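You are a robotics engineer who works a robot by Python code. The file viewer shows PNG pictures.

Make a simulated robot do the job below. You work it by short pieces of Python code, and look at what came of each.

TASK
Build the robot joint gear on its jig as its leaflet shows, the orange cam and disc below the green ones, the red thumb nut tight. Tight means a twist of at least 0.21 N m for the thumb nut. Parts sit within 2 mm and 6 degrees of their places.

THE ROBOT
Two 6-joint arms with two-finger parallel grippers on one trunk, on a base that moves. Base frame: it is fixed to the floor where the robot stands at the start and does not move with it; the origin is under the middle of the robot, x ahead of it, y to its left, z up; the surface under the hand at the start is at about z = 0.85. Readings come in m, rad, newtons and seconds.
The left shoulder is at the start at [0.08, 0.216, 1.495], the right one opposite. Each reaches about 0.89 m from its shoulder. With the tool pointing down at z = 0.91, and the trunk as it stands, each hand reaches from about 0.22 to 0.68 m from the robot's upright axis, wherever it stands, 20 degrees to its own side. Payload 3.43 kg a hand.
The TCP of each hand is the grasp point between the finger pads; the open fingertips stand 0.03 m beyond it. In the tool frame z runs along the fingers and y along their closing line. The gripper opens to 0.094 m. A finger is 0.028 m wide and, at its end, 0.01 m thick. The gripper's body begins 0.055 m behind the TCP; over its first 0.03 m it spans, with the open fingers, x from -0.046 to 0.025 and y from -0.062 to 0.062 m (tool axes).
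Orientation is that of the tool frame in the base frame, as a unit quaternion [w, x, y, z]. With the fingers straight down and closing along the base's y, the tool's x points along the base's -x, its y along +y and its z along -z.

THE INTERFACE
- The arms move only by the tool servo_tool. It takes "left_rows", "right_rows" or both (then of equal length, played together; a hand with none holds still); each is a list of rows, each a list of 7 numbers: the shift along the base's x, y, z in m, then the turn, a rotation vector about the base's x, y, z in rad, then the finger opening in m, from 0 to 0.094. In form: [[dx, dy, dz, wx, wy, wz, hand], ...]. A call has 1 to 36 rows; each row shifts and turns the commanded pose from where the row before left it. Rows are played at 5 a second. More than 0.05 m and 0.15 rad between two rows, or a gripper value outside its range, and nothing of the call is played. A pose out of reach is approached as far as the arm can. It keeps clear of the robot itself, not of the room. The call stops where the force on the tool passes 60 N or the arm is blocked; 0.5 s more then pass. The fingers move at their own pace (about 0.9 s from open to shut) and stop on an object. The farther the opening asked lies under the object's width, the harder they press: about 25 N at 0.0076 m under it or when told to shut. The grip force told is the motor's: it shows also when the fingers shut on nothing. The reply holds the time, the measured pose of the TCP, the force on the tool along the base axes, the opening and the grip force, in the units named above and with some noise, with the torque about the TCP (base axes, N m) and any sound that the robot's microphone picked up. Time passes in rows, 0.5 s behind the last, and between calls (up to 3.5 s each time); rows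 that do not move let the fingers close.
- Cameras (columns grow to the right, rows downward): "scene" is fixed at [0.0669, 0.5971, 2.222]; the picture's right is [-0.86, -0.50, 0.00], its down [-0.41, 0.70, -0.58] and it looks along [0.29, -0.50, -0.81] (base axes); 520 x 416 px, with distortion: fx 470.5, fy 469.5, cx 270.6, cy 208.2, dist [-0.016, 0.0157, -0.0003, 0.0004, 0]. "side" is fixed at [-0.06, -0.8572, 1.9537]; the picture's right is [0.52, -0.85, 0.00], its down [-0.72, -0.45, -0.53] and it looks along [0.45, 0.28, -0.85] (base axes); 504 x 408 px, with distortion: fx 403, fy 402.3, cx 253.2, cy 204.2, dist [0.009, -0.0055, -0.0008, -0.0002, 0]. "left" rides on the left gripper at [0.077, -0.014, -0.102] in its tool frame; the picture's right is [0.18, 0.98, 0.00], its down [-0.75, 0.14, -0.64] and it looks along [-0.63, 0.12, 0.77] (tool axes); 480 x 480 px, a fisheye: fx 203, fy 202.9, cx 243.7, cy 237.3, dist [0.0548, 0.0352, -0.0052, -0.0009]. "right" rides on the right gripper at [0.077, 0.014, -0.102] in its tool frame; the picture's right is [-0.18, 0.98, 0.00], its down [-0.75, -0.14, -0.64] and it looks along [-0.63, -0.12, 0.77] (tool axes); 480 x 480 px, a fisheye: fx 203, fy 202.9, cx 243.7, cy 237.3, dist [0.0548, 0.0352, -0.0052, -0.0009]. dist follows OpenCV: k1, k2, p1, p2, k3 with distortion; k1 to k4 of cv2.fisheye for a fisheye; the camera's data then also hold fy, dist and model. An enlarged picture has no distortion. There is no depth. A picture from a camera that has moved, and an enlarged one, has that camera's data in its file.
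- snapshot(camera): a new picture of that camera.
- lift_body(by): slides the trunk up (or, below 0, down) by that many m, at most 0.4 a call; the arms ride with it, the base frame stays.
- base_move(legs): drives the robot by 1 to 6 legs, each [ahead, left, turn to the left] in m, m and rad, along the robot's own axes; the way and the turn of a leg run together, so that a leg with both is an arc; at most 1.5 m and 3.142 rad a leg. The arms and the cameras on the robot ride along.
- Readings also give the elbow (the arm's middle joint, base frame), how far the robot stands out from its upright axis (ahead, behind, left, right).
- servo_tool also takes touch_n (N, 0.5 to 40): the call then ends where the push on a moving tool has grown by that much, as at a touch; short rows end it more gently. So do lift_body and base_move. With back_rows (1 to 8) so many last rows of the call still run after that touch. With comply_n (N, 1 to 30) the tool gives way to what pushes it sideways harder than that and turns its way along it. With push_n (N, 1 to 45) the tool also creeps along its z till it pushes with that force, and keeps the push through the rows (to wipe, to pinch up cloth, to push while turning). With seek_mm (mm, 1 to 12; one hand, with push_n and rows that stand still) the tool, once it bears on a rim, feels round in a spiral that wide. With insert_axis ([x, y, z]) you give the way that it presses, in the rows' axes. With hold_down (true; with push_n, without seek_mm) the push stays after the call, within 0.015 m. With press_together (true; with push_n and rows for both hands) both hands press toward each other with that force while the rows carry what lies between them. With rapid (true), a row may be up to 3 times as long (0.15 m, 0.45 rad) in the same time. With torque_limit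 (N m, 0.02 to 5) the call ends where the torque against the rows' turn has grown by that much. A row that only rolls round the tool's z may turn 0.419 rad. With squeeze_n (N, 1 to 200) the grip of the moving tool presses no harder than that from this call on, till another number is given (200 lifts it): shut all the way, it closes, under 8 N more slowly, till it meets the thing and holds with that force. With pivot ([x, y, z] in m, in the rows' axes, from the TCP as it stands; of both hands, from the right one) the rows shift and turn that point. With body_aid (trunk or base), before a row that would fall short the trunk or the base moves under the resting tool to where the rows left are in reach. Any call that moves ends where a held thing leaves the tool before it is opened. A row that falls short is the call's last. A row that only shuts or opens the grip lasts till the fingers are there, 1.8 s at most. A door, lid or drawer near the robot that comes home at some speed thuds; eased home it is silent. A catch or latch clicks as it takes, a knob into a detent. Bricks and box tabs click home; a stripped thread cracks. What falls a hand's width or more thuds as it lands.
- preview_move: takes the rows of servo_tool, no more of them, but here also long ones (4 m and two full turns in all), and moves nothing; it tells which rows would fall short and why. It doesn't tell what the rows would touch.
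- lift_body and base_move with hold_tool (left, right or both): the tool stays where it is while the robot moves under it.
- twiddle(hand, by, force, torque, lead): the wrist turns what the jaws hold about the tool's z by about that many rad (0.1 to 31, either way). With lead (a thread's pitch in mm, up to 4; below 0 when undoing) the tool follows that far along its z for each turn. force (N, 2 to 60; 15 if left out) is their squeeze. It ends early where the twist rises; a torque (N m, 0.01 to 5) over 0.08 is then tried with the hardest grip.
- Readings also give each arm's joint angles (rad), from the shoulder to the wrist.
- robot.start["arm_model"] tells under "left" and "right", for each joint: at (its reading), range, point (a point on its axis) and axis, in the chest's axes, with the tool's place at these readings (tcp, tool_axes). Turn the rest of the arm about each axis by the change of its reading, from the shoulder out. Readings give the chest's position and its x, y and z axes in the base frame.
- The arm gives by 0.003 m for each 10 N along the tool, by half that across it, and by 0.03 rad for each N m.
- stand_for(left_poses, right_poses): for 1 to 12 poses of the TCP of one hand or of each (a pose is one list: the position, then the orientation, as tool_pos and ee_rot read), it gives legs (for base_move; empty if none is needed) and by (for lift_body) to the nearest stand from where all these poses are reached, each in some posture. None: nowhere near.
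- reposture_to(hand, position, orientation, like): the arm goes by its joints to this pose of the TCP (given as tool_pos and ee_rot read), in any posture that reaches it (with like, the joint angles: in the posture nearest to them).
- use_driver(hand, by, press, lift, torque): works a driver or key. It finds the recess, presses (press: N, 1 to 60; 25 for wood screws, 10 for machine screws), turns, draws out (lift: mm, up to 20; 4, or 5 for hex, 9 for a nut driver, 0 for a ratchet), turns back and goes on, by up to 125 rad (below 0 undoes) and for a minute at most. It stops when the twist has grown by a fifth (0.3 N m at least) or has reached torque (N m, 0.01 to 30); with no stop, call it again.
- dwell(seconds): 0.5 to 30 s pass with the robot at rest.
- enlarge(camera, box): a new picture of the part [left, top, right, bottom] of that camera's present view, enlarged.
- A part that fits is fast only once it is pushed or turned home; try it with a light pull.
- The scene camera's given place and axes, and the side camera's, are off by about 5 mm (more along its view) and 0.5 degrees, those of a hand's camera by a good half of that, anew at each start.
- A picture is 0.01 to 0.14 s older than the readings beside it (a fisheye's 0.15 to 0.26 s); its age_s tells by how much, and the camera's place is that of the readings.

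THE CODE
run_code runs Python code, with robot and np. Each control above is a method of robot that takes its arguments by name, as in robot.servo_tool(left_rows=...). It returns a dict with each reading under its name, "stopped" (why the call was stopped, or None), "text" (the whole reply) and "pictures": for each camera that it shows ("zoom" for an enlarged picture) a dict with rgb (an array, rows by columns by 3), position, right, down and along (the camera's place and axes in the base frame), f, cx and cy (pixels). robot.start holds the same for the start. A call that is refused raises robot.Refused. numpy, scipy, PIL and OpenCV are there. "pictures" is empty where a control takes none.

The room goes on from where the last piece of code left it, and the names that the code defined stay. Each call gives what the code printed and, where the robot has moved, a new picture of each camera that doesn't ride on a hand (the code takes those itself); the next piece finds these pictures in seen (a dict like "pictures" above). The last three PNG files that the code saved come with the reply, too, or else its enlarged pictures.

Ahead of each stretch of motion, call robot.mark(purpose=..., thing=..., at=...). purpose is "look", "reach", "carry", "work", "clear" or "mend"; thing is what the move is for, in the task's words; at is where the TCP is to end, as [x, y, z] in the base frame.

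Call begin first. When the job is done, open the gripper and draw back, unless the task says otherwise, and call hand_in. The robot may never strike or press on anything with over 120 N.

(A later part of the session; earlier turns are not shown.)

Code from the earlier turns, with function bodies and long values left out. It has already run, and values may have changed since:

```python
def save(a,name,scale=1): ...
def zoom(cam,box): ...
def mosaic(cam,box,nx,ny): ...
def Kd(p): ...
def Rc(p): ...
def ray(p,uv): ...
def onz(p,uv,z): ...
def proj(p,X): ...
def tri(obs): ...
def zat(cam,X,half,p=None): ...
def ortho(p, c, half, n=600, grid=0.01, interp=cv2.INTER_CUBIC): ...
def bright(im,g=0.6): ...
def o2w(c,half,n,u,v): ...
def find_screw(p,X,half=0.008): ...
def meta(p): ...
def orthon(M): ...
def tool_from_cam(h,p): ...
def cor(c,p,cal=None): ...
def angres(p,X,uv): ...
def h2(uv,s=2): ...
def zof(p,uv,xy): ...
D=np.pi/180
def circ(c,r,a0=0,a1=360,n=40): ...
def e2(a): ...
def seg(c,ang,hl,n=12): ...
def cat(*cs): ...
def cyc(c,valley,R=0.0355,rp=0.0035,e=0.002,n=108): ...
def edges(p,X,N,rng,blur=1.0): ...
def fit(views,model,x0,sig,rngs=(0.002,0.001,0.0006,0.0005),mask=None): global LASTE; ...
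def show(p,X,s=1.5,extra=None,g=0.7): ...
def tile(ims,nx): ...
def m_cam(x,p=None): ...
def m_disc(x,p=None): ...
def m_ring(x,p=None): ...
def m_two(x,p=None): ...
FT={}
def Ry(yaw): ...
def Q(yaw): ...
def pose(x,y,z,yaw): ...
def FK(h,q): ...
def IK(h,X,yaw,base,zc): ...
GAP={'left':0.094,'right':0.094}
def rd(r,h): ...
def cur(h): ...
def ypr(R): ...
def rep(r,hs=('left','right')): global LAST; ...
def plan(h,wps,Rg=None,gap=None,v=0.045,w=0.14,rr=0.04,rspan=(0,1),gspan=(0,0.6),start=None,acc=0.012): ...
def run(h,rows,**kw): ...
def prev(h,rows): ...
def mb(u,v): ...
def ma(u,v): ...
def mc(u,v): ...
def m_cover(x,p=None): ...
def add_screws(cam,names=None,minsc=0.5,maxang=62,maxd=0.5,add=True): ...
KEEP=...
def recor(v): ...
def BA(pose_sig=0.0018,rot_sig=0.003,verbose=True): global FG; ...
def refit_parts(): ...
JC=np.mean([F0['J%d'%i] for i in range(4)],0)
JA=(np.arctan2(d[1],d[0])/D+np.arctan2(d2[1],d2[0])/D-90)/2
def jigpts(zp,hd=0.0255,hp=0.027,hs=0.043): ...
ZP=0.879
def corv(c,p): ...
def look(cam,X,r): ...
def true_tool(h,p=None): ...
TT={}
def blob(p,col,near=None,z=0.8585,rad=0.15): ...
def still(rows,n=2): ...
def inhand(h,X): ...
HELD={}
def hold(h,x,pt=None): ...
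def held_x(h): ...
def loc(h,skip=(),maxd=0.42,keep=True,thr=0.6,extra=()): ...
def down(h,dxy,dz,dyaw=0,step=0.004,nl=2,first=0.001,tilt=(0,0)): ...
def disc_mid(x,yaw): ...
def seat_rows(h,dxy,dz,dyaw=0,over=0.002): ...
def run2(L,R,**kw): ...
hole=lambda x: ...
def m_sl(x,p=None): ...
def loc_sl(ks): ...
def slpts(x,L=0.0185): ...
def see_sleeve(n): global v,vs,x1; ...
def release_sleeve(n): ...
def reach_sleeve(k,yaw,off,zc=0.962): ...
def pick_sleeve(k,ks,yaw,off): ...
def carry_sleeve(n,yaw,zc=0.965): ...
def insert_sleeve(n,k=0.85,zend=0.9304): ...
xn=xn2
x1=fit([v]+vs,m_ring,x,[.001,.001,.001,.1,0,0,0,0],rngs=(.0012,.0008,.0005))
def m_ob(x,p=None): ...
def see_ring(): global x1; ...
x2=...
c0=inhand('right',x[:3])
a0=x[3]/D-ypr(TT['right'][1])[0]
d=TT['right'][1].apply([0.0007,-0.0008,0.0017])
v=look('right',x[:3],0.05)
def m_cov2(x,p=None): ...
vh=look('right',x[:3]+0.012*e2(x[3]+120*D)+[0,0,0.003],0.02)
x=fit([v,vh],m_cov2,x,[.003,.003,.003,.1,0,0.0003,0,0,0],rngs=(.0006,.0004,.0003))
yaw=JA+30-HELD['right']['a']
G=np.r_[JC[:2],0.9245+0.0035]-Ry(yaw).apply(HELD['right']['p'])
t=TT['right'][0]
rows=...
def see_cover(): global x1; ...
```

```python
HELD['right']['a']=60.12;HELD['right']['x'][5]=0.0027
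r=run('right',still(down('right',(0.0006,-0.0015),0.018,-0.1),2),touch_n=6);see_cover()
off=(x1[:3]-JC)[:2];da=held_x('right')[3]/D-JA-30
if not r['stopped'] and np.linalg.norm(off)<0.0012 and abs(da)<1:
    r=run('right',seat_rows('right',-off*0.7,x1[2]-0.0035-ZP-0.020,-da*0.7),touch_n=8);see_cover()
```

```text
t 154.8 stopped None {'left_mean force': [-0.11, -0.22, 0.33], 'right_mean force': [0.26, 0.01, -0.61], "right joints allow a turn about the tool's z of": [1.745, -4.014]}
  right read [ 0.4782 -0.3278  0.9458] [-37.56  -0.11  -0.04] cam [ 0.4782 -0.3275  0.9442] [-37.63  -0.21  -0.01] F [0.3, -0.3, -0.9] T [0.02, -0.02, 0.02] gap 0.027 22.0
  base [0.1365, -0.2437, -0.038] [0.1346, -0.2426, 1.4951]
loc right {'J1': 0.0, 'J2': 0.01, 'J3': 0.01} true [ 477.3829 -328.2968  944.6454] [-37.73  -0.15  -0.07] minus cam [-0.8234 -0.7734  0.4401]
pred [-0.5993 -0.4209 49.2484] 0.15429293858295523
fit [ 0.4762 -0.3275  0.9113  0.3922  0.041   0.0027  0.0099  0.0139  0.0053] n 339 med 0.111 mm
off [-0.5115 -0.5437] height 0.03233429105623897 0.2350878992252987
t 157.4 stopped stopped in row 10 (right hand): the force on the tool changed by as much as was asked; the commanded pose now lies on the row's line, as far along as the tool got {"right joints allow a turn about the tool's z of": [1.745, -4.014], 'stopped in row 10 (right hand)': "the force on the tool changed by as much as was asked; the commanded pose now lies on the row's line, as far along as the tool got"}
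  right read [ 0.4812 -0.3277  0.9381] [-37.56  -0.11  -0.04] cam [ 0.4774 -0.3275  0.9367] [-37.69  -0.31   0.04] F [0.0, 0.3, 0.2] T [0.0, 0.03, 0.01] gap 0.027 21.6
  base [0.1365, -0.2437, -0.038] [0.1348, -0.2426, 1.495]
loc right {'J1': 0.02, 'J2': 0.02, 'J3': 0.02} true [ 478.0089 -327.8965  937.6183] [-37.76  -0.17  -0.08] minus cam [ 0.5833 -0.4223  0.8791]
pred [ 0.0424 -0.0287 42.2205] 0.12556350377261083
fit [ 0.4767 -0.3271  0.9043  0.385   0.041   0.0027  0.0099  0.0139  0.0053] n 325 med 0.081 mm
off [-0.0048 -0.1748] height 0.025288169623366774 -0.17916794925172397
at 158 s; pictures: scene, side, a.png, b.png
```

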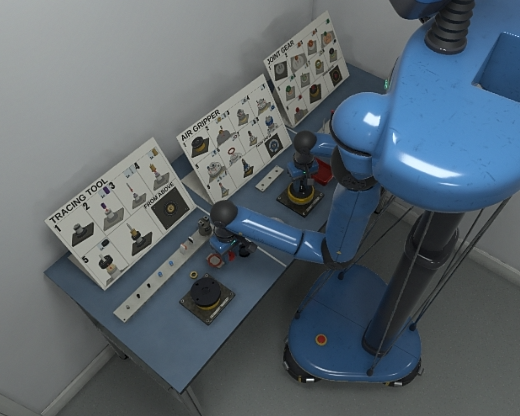

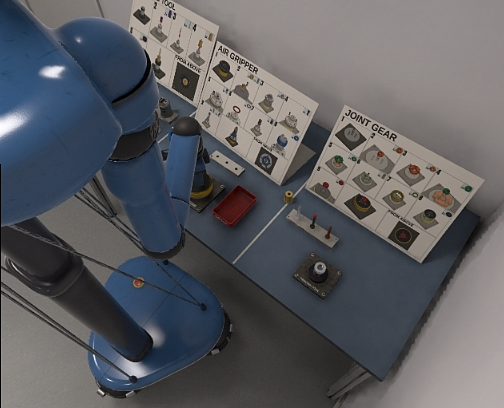

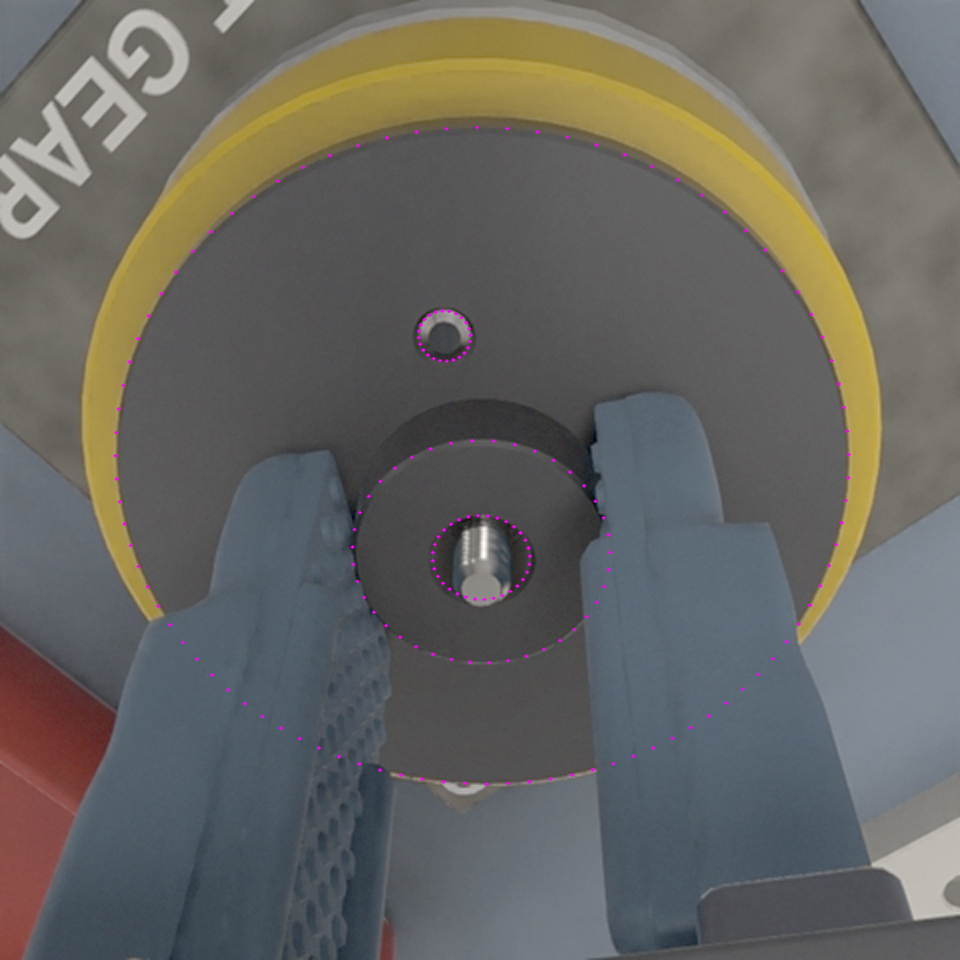

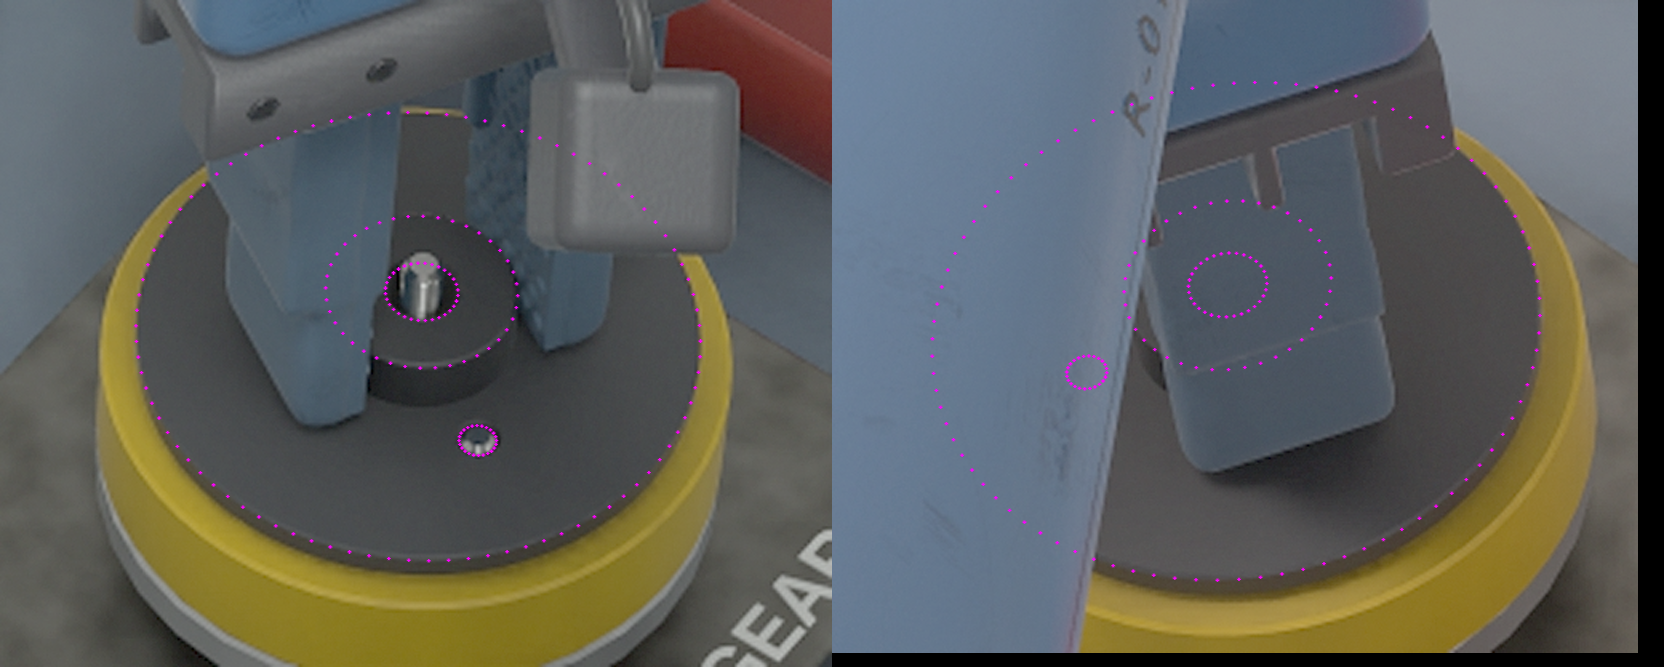

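```python
vs=[recor(w) for w in KEEP['ring']];xr=fit(vs,m_ring,FT['ring'],[.002,.002,.002,.05,0,0,0,0],rngs=(.001,.0006))
def m_pt(x,p=None): return cat(*[circ(x[:3]+x[4]*e2(x[3]+k*36*D),x[5],n=12) for k in range(10)])
ims=[]
for hgt in(0.0016,0.0026):
    ims+=[show(w,m_pt(np.r_[xr[:2],xr[2]+hgt,xr[3],0.0355,0.0022])[0],1.85) for w in vs]
save(tile(ims,2),'a.png')
xp=fit(vs,m_pt,np.r_[xr[:2],xr[2]+0.002,xr[3],0.0355,0.0025],[0,0,.002,0,.001,.001],rngs=(.0008,.0005));print('pin top above ring fit plane',xp[2]-xr[2])
z=zoom('side',[347,192,377,216]);save(bright(z['rgb']),'b.png',2)
```

```text
fit [ 0.5183 -0.9574  0.8682 -0.2933  0.046   0.036   0.0036  0.0374] n 384 med 0.058 mm
fit [ 0.5183 -0.9574  0.8691 -0.2933  0.036   0.0025] n 204 med 0.067 mm
pin top above ring fit plane 0.0009472965908151609
at 158 s; pictures: a.png, b.png
```

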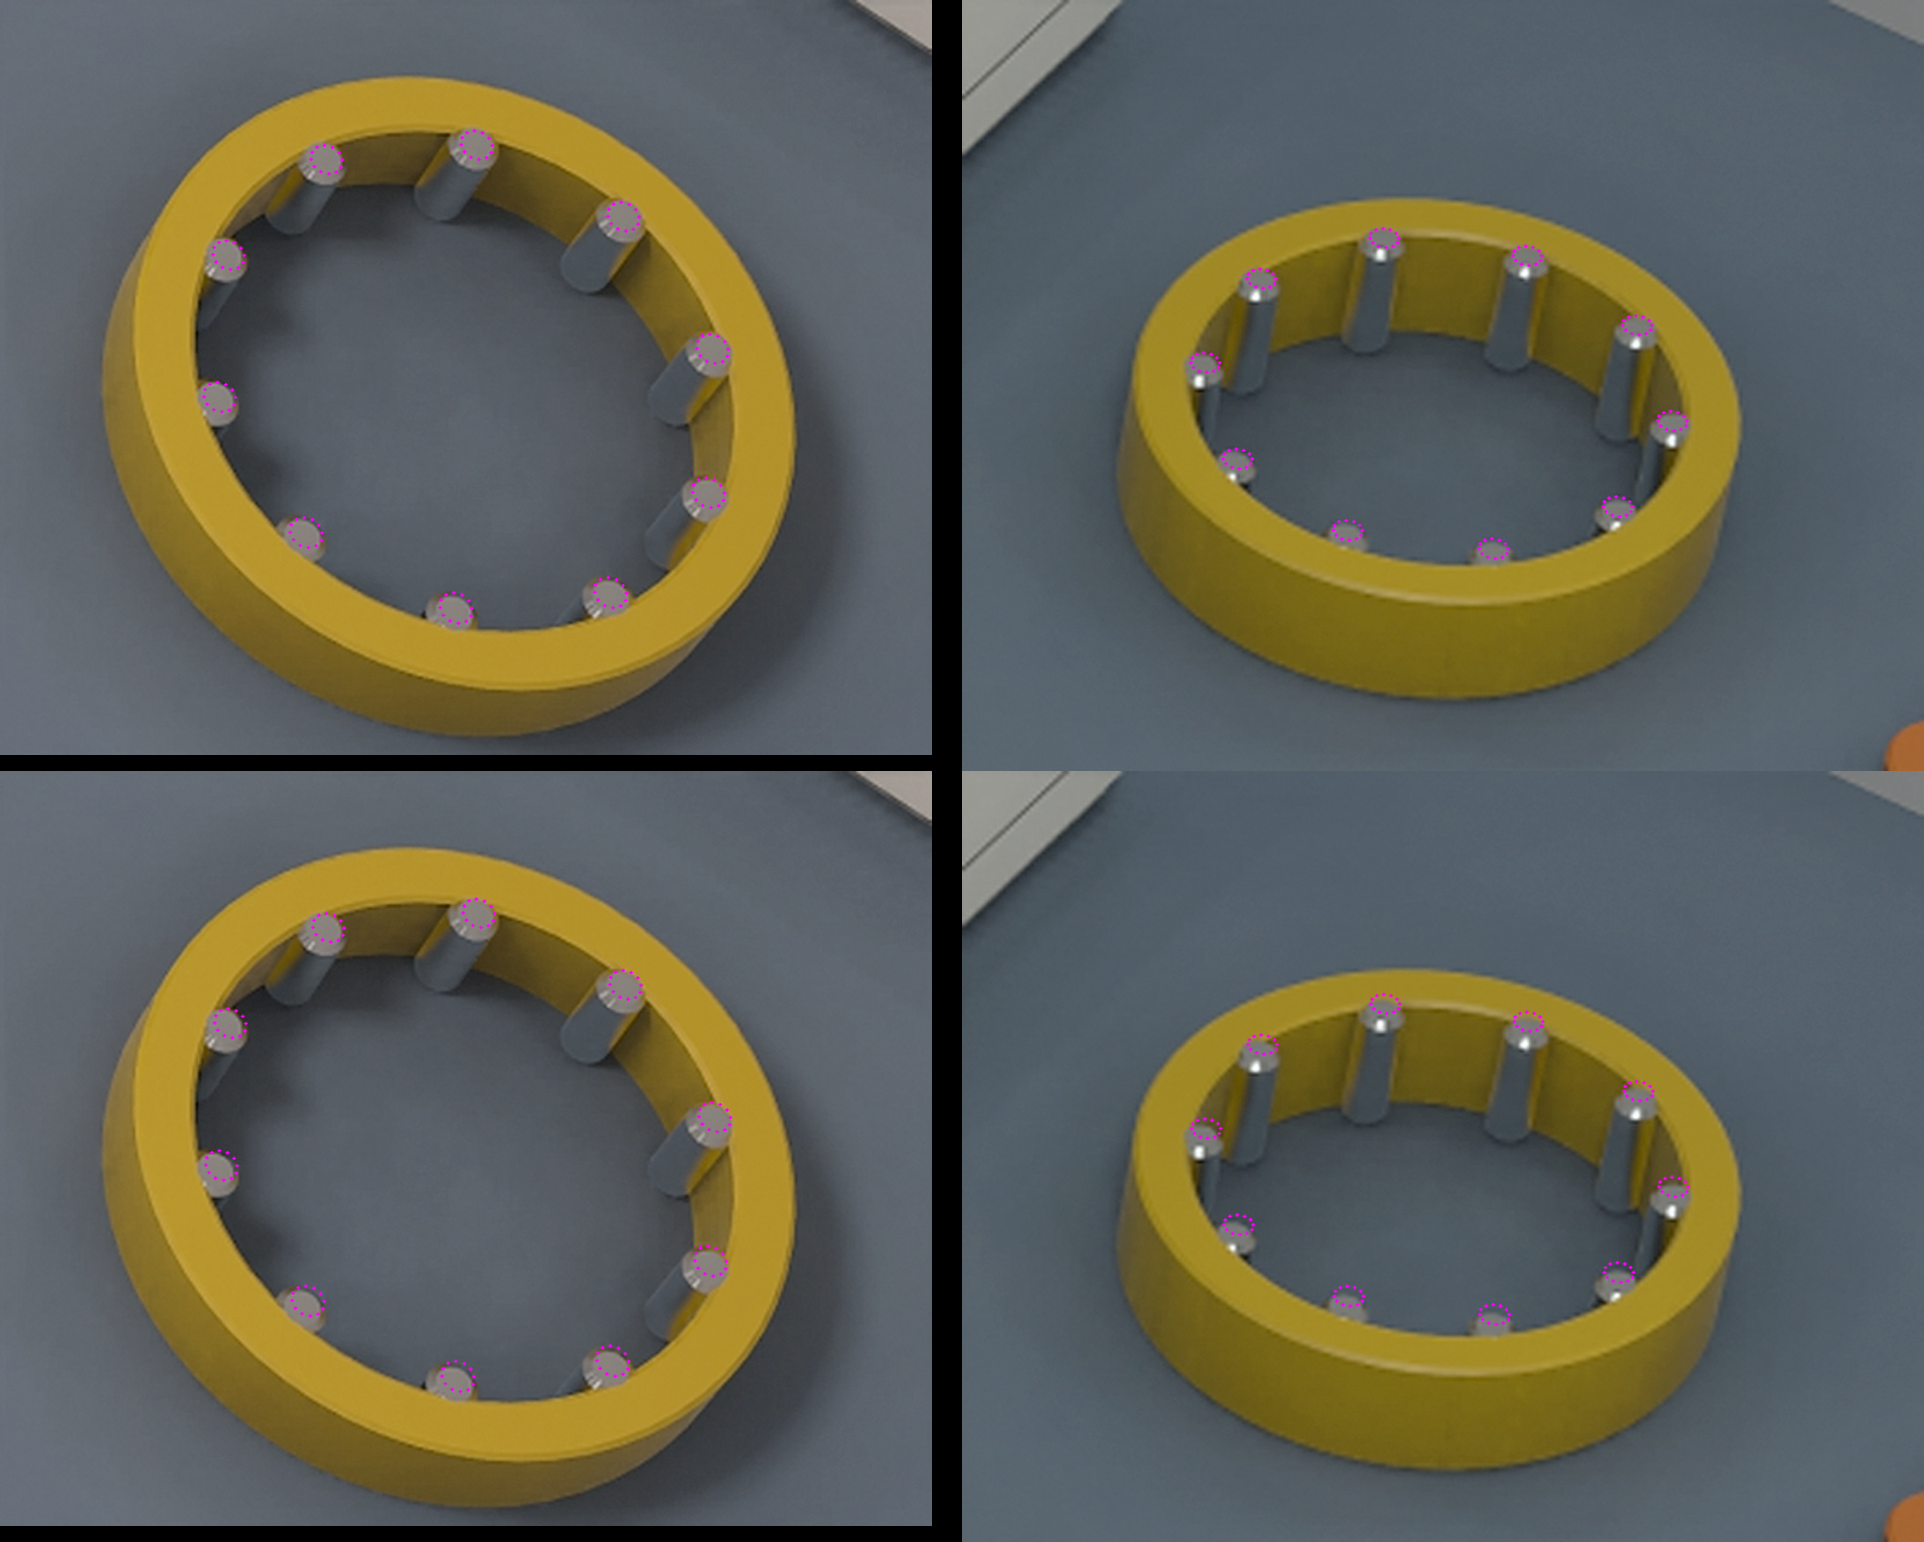

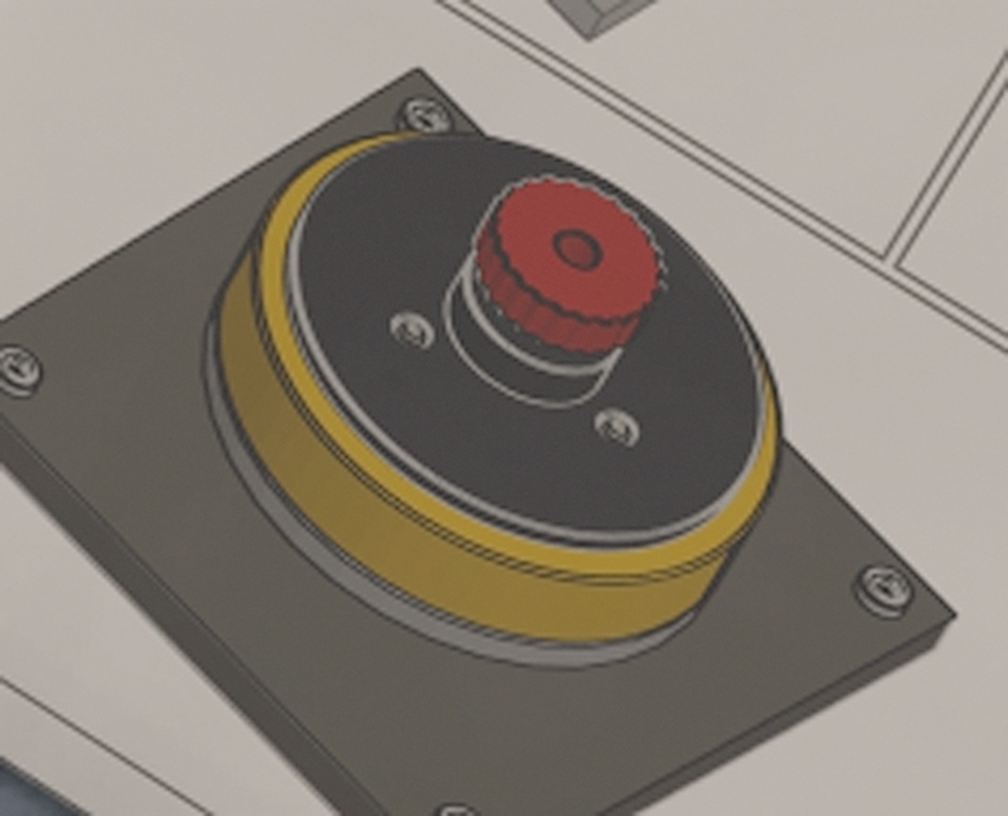

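```python
xc=x1.copy();t=TT['right'][0]
robot.mark(purpose='clear',thing='black cover',at=[0.53,-0.575,0.98])
robot.servo_tool(right_rows=[[0,0,0,0,0,0,0.045]]);GAP['right']=0.045
Rr=plan('right',[t+[0,0,0.05],[0.53,-0.575,0.98]],15,start=(t,Ry(-37.7)),rr=0.02,rspan=(0.15,1))
loc('left',keep=False);tl=TT['left'][0];G=np.r_[JC[:2],0.9595]
Lr=[[0.]*6+[GAP['left']]]*3+still(plan('left',[[0.50,-0.14,0.985],G+[0,0,0.022],G],None,start=TT['left'],rr=0.03,v=0.04,acc=0.01),2)
robot.mark(purpose='carry',thing='red thumb nut',at=[*map(float,G[:2]),0.954])
r=run2(Lr,Rr)
def m_nut(x,p=None): return cat(circ(x[:3],0.0148,n=48),circ(x[:3],0.0033,n=32))
def see_nut(c=(0.0001,-0.0001,0.0195)):
    global xn
    loc('left',keep=False);loc('right',keep=False);x=TT['left'][0]+TT['left'][1].apply(c);print('pred',(x-JC)[:2]*1000,x[2]-ZP)
    v=look('left',x,0.03);vs=[look('right',x-[0,0,0.008],0.028),look('side',x-[0,0,0.008],0.03)]
    xn=fit([v]+vs,m_nut,x,[.001,.001,.002],rngs=(.0012,.0008,.0006));print('nut',(xn-JC)[:2]*1000,xn[2]-ZP)
    save(show(v,m_nut(xn)[0],2),'a.png');save(tile([show(w,m_nut(xn)[0],1.8) for w in vs],2),'b.png')
see_nut()
vs=[look(c,xc[:3],0.055) for c in('left','right','side')]
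xc=fit(vs,m_cov2,xc,[.001,.001,.001,.01,0,0,0,0,0],rngs=(.001,.0006,.0004));print('cover',(xc[:3]-JC)[:2]*1000,xc[2]-ZP)
```

```text
loc left {'J3': 0.0, 'W0': 0.01, 'W1': 0.01, 'W2': 0.01} true [526.4742  51.3127 984.0061] [-15.08  -0.19   0.08] minus cam [-1.2489  0.3749 -0.8623]
19 every row is in reach
t 162.3 stopped None {'left_mean force': [-0.09, -0.09, 0.18], 'right_mean force': [0.18, -0.41, 0.1], "left joints allow a turn about the tool's z of": [3.491, -2.269], "right joints allow a turn about the tool's z of": [3.491, -2.269]}
  left read [ 0.4775 -0.327   0.961 ] [-15.06  -0.11  -0.02] cam [ 0.4764 -0.3276  0.9611] [-15.04  -0.18   0.01] F [0.0, 0.4, -0.1] T [-0.02, 0.04, 0.01] gap 0.0289 20.9
  right read [ 0.5303 -0.5764  0.9793] [15.06 -0.1   0.13] cam [ 0.5301 -0.5743  0.9782] [15.05 -0.13  0.24] F [-0.4, 0.1, -0.2] T [-0.03, 0.04, 0.03] gap 0.045 0.1
  base [0.1365, -0.2437, -0.038] [0.1344, -0.2428, 1.4951]
loc left {'J1': 0.0, 'J2': 0.0} true [ 476.5846 -326.1813  959.4091] [-15.08  -0.18   0.05] minus cam [ 0.1761  1.4609 -1.73  ]
loc right {'J0': 0.07, 'J1': 0.05, 'J3': 0.16, 'T0': 0.02} true [ 530.009  -575.1139  979.6767] [15.01  0.05  0.14] minus cam [-0.123  -0.812   1.4665]
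pred [-0.1764  0.6906] 0.06090879611006117
fit [ 0.4763 -0.3261  0.9405] n 105 med 0.190 mm
nut [-0.4282  0.8038] 0.06147990509596091
fit [ 0.4767 -0.3272  0.904   0.3778  0.041   0.0027  0.0099  0.0139  0.0053] n 276 med 0.095 mm
cover [ 0.0398 -0.2343] 0.025014907523922547
at 162 s; pictures: scene, side, a.png, b.png
```

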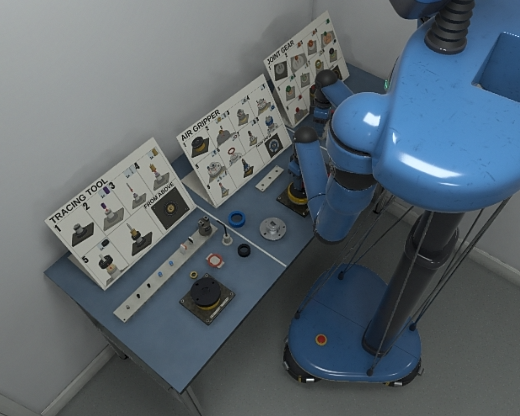

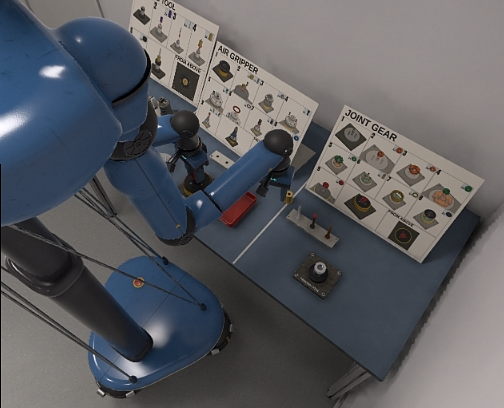

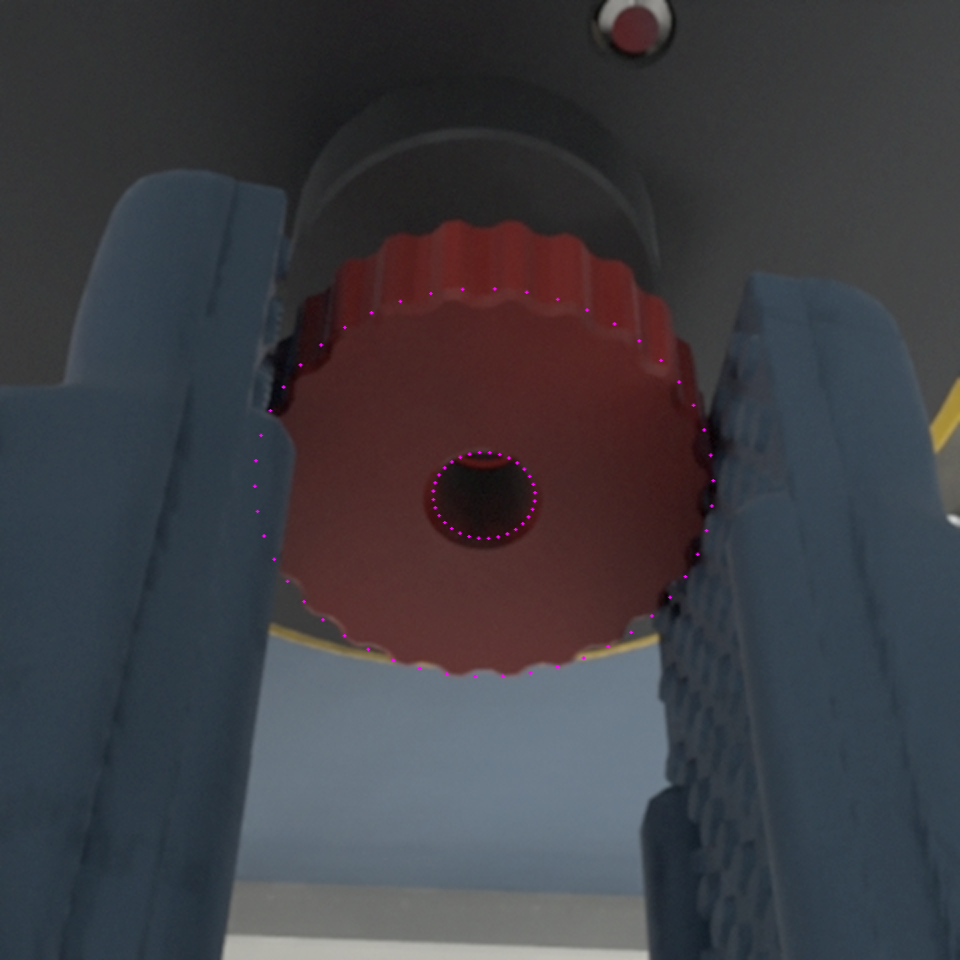

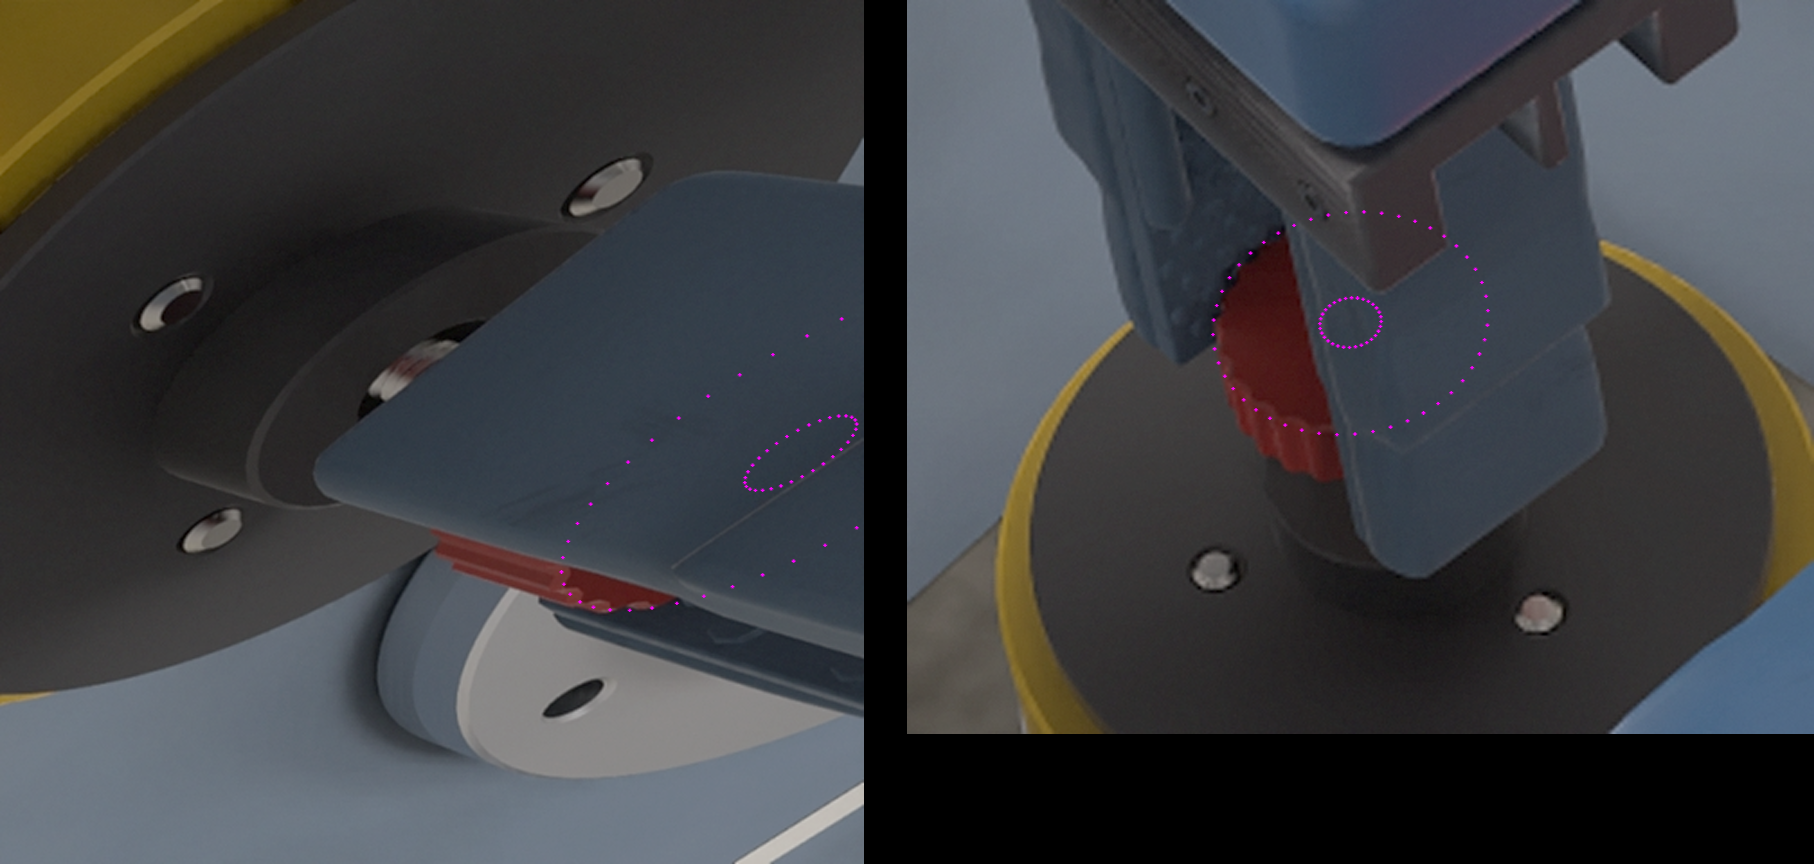

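```python
r=run('left',down('left',(0.0002,-0.0006),0.011,0,step=0.0008,first=0.0005),touch_n=4);see_nut()
```

```text
t 165.1 stopped stopped in row 11 (left hand): the force on the tool changed by as much as was asked; the commanded pose now lies on the row's line, as far along as the tool got {"left joints allow a turn about the tool's z of": [3.491, -2.269], 'stopped in row 11 (left hand)': "the force on the tool changed by as much as was asked; the commanded pose now lies on the row's line, as far along as the tool got"}
  left read [ 0.4775 -0.3271  0.9544] [-15.06  -0.11  -0.02] cam [ 0.4789 -0.3287  0.9558] [-15.08  -0.23   0.12] F [-0.4, -0.1, 1.0] T [0.04, -0.03, -0.02] gap 0.0289 21.6
  base [0.1365, -0.2437, -0.038] [0.1344, -0.2427, 1.4951]
loc left {'J1': 0.0, 'J2': 0.0} true [ 476.749  -327.0532  953.8641] [-15.06  -0.2    0.15] minus cam [-2.1455  1.6569 -1.9329]
loc right {'J0': 0.07, 'J1': 0.06, 'J3': 0.13, 'T0': 0.01} true [ 529.9813 -575.1761  979.5787] [15.    0.09  0.13] minus cam [-0.0511 -0.8691  1.2685]
pred [-0.0053 -0.148 ] 0.05536372722774918
fit [ 0.4764 -0.327   0.9343] n 104 med 0.244 mm
nut [-0.2574 -0.1014] 0.055316075559108335
at 165 s; pictures: scene, side, a.png, b.png
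```

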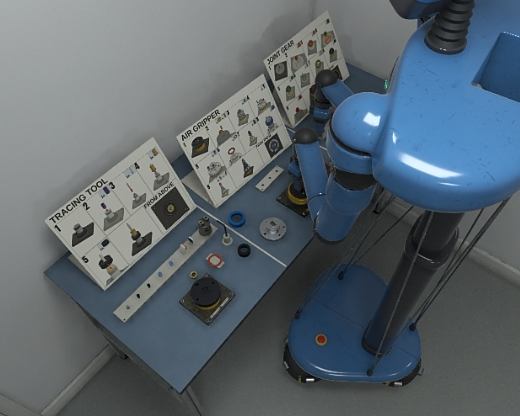

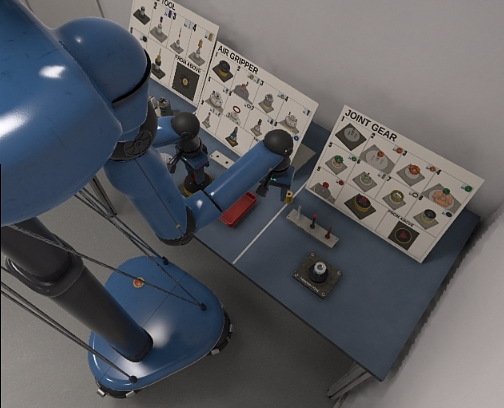

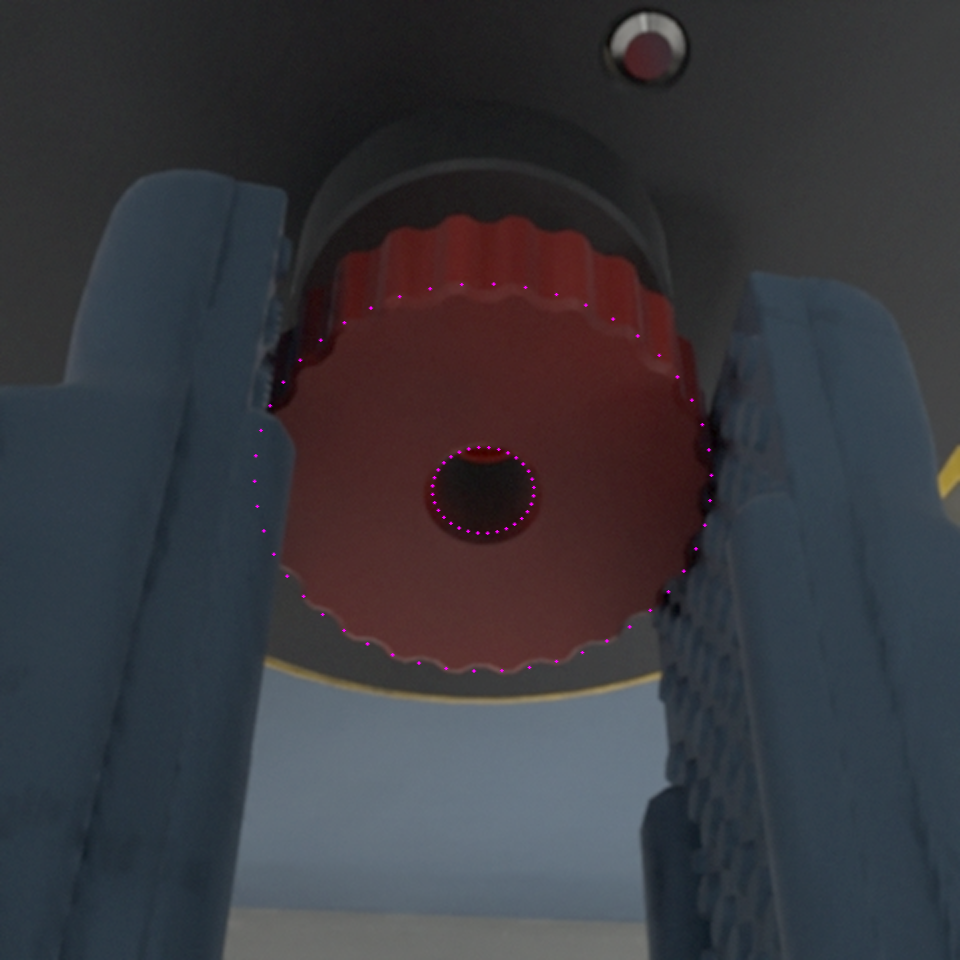

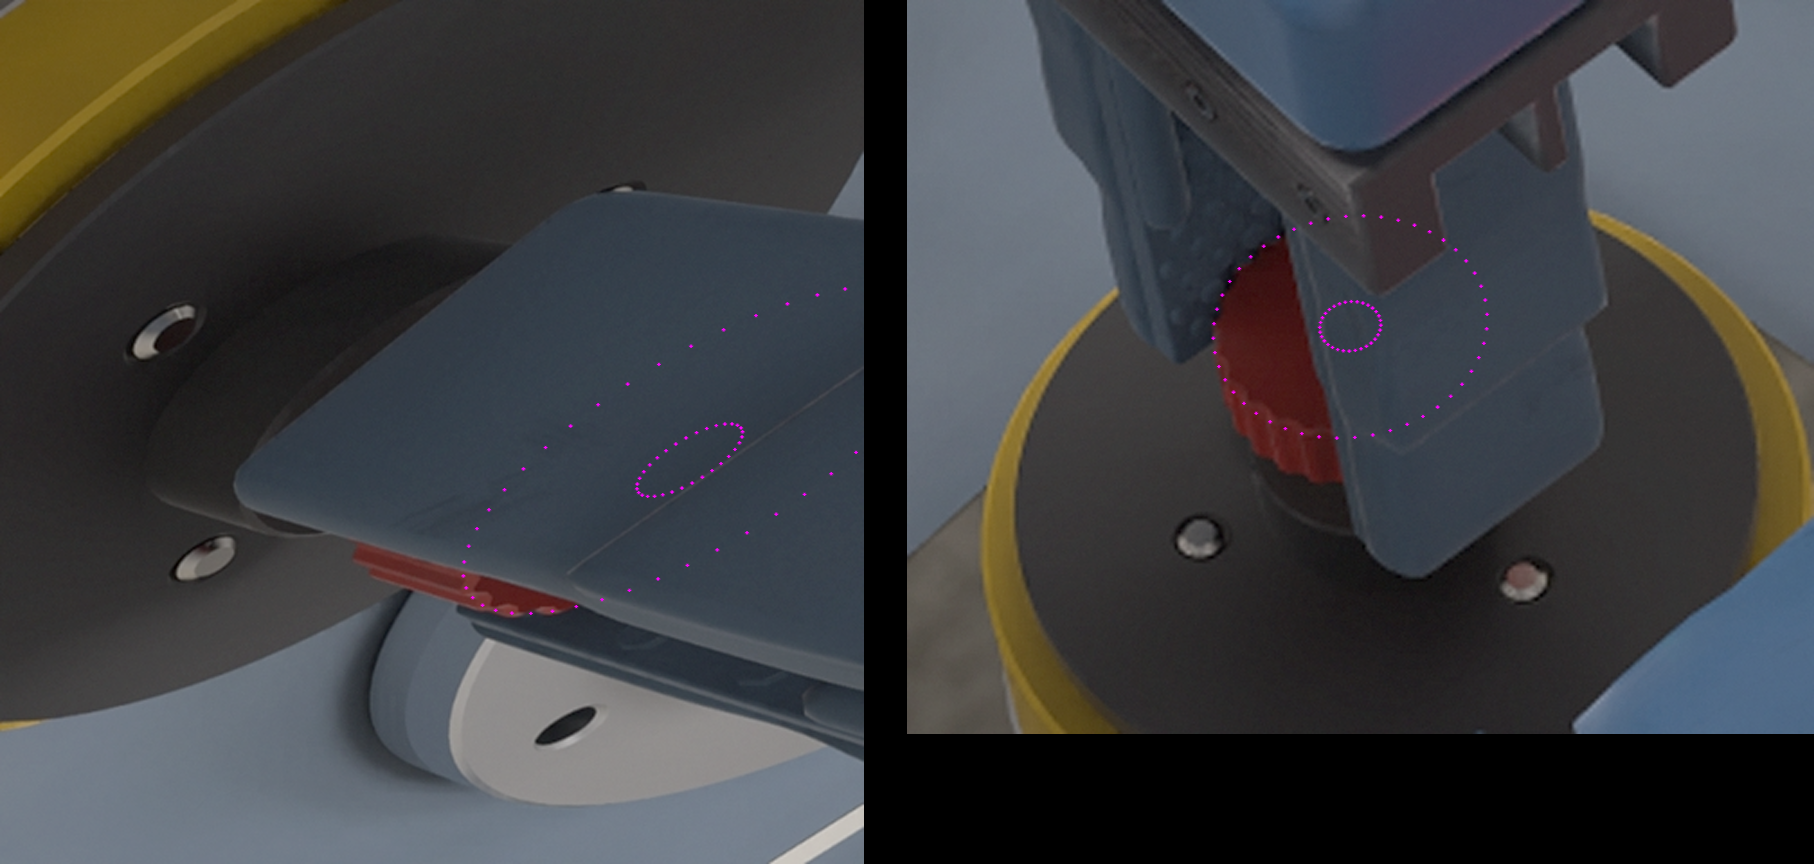

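```python
robot.mark(purpose='work',thing='red thumb nut',at=[*map(float,JC[:2]),0.9495])
r=run('left',[[0,0,0,0,0,-0.14,GAP['left']]]*12,push_n=4,torque_limit=0.15);see_nut()
```

```text
t 167.9 stopped None {"left joints allow a turn about the tool's z of": [1.92, -4.014]}
  left read [ 0.4772 -0.3272  0.9541] [-111.44   -0.06   -0.09] cam [ 0.4775 -0.3271  0.9551] [-111.35   -0.03   -0.12] F [-0.7, 0.5, 2.8] T [0.04, 0.03, 0.01] gap 0.0289 21.8
  base [0.1365, -0.2437, -0.038] [0.1341, -0.2426, 1.4951]
loc left {'J0': 0.03, 'J2': 0.04, 'J3': 0.26} true [ 477.4088 -326.6058  953.9648] [-109.08    0.44   -0.5 ] minus cam [-0.0531  0.5203 -1.0881]
loc right {'J0': 0.06, 'J1': 0.04, 'J3': 0.11, 'T0': 0.01} true [ 529.7741 -575.1157  979.7655] [15.    0.06  0.12] minus cam [-0.1875 -0.8985  1.3335]
pred [0.4987 0.2763] 0.05546545469354536
fit [ 0.4771 -0.3264  0.9343] n 137 med 0.186 mm
nut [0.4215 0.5157] 0.055324324271703085
at 168 s; pictures: scene, side, a.png, b.png
```

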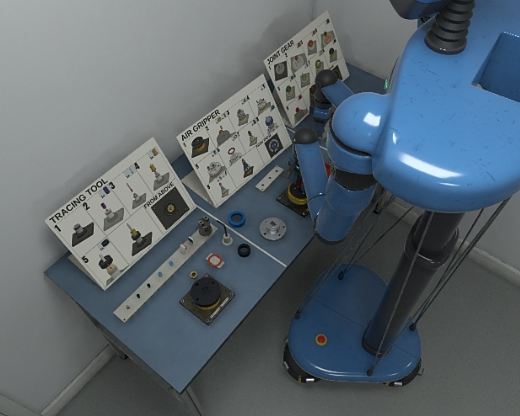

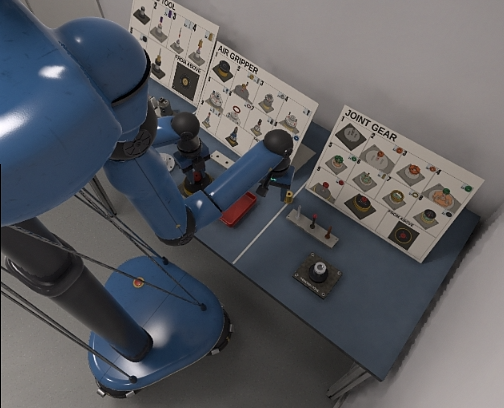

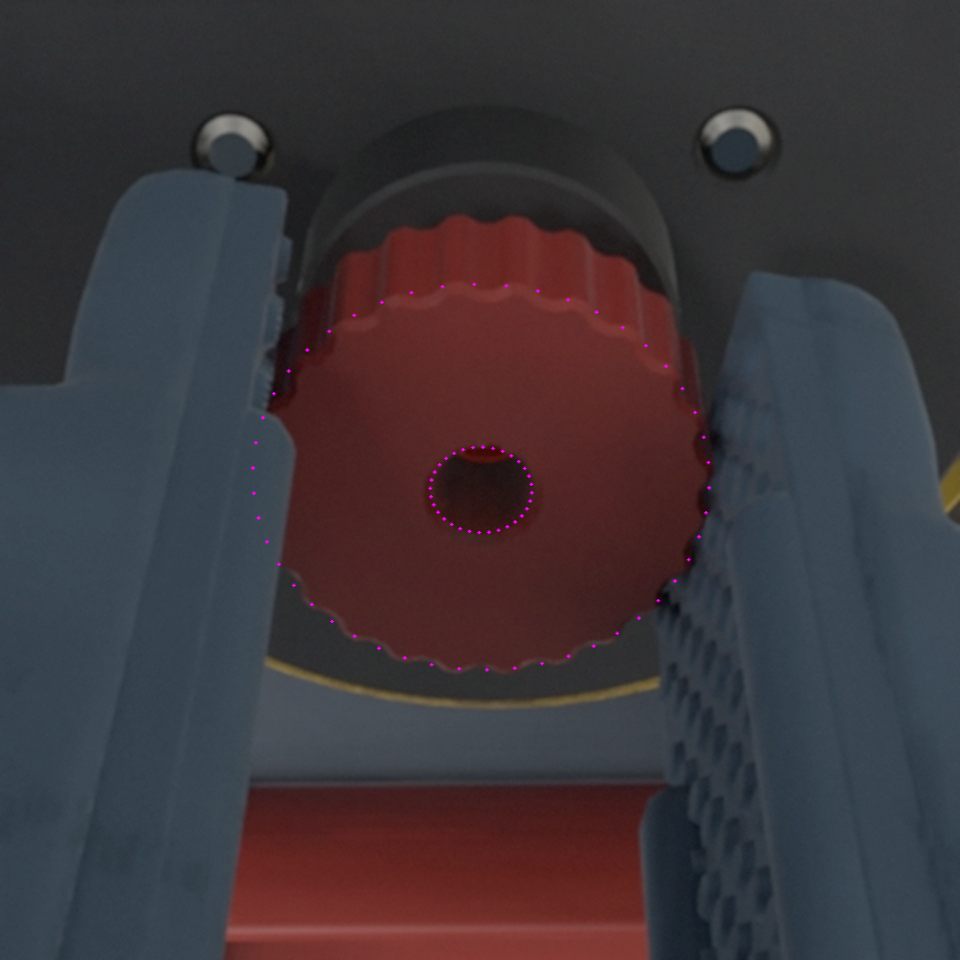

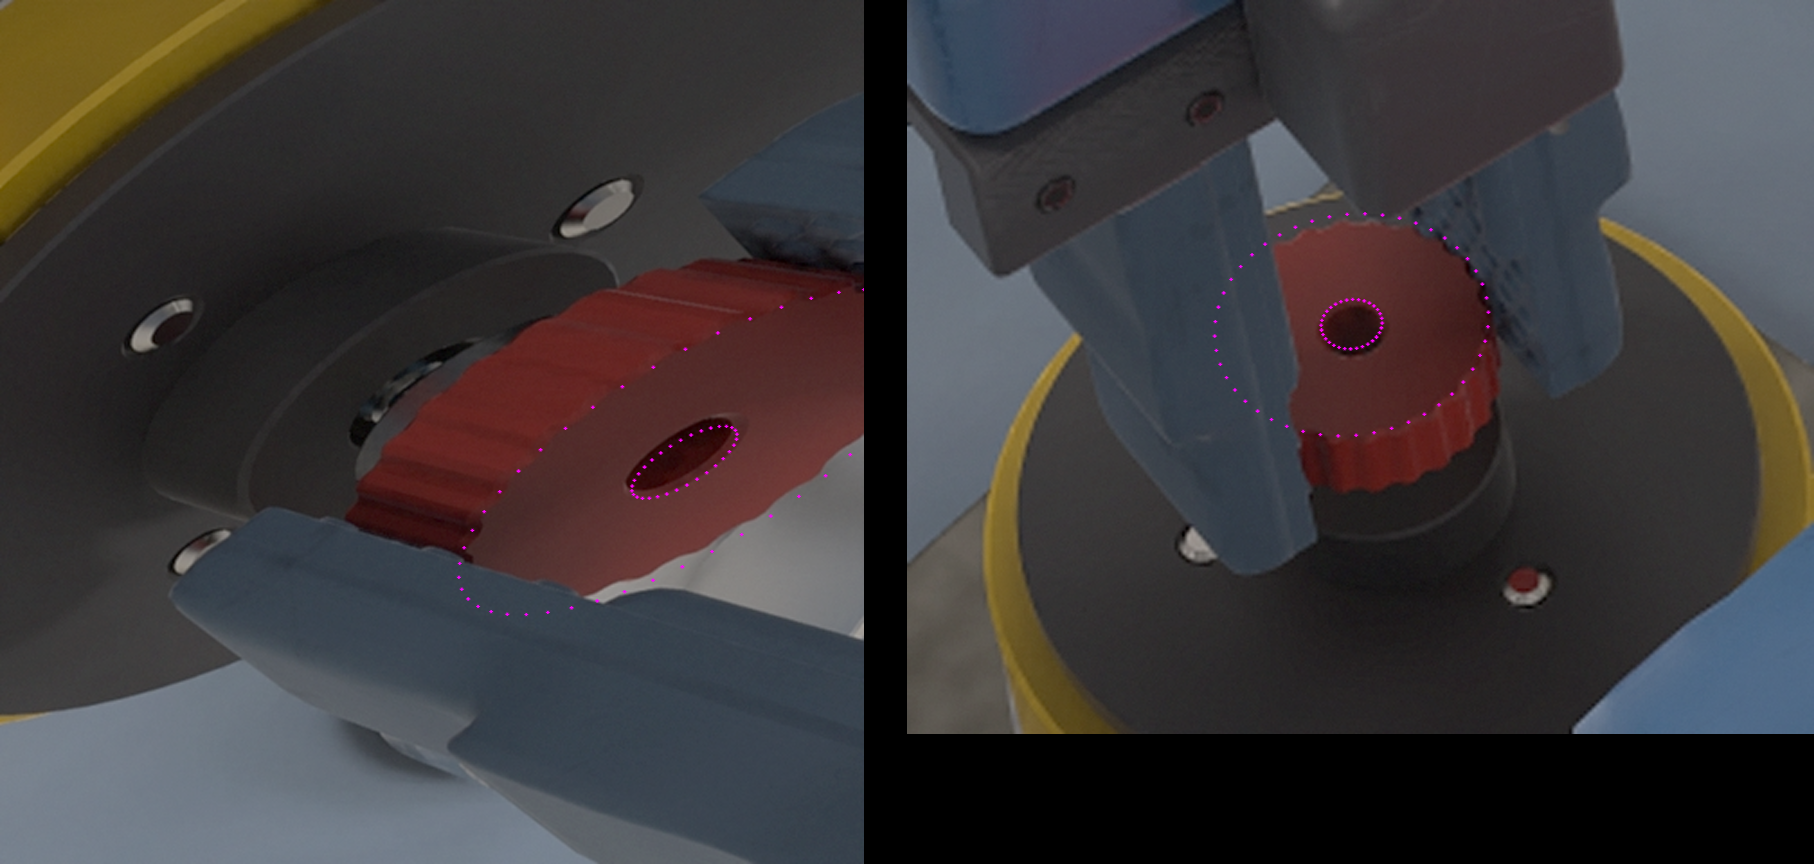

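```python
r=rep(robot.twiddle(hand='left',by=6.3,force=15,torque=0.3,lead=1.0),'left');GAP['left']=r['left_finger_gap'];see_nut()
```

```text
t 185.5 stopped None {'left_mean force': [-0.62, -0.31, -1.17], 'right_mean force': [-0.09, 0.19, -0.31], 'fingers rolled': 6.301, 'strokes': 4}
  left read [ 0.4771 -0.3285  0.9529] [-112.43    0.25   -0.45] cam [ 0.4782 -0.3277  0.9534] [-112.49    0.15   -0.45] F [-0.1, 0.0, -0.4] T [-0.04, -0.04, 0.01] gap 0.0451 0.1
  base [0.1365, -0.2437, -0.038] [0.1346, -0.2429, 1.4951]
loc left {'J0': 0.02, 'J2': 0.02, 'J3': 0.03} true [ 476.854  -327.4857  952.3603] [-112.41    0.17   -0.51] minus cam [-1.3526  0.2055 -1.0836]
loc right {'J0': 0.06, 'J1': 0.05, 'J3': 0.11, 'T0': 0.01} true [ 530.0405 -575.164   979.7135] [15.01  0.07  0.12] minus cam [-0.2918 -0.7624  1.5031]
pred [ 0.0443 -0.6033] 0.053860158315846784
fit [ 0.4767 -0.3269  0.9328] n 210 med 0.181 mm
nut [-0.0324  0.0587] 0.0538207743113015
at 186 s; pictures: scene, side, a.png, b.png
```

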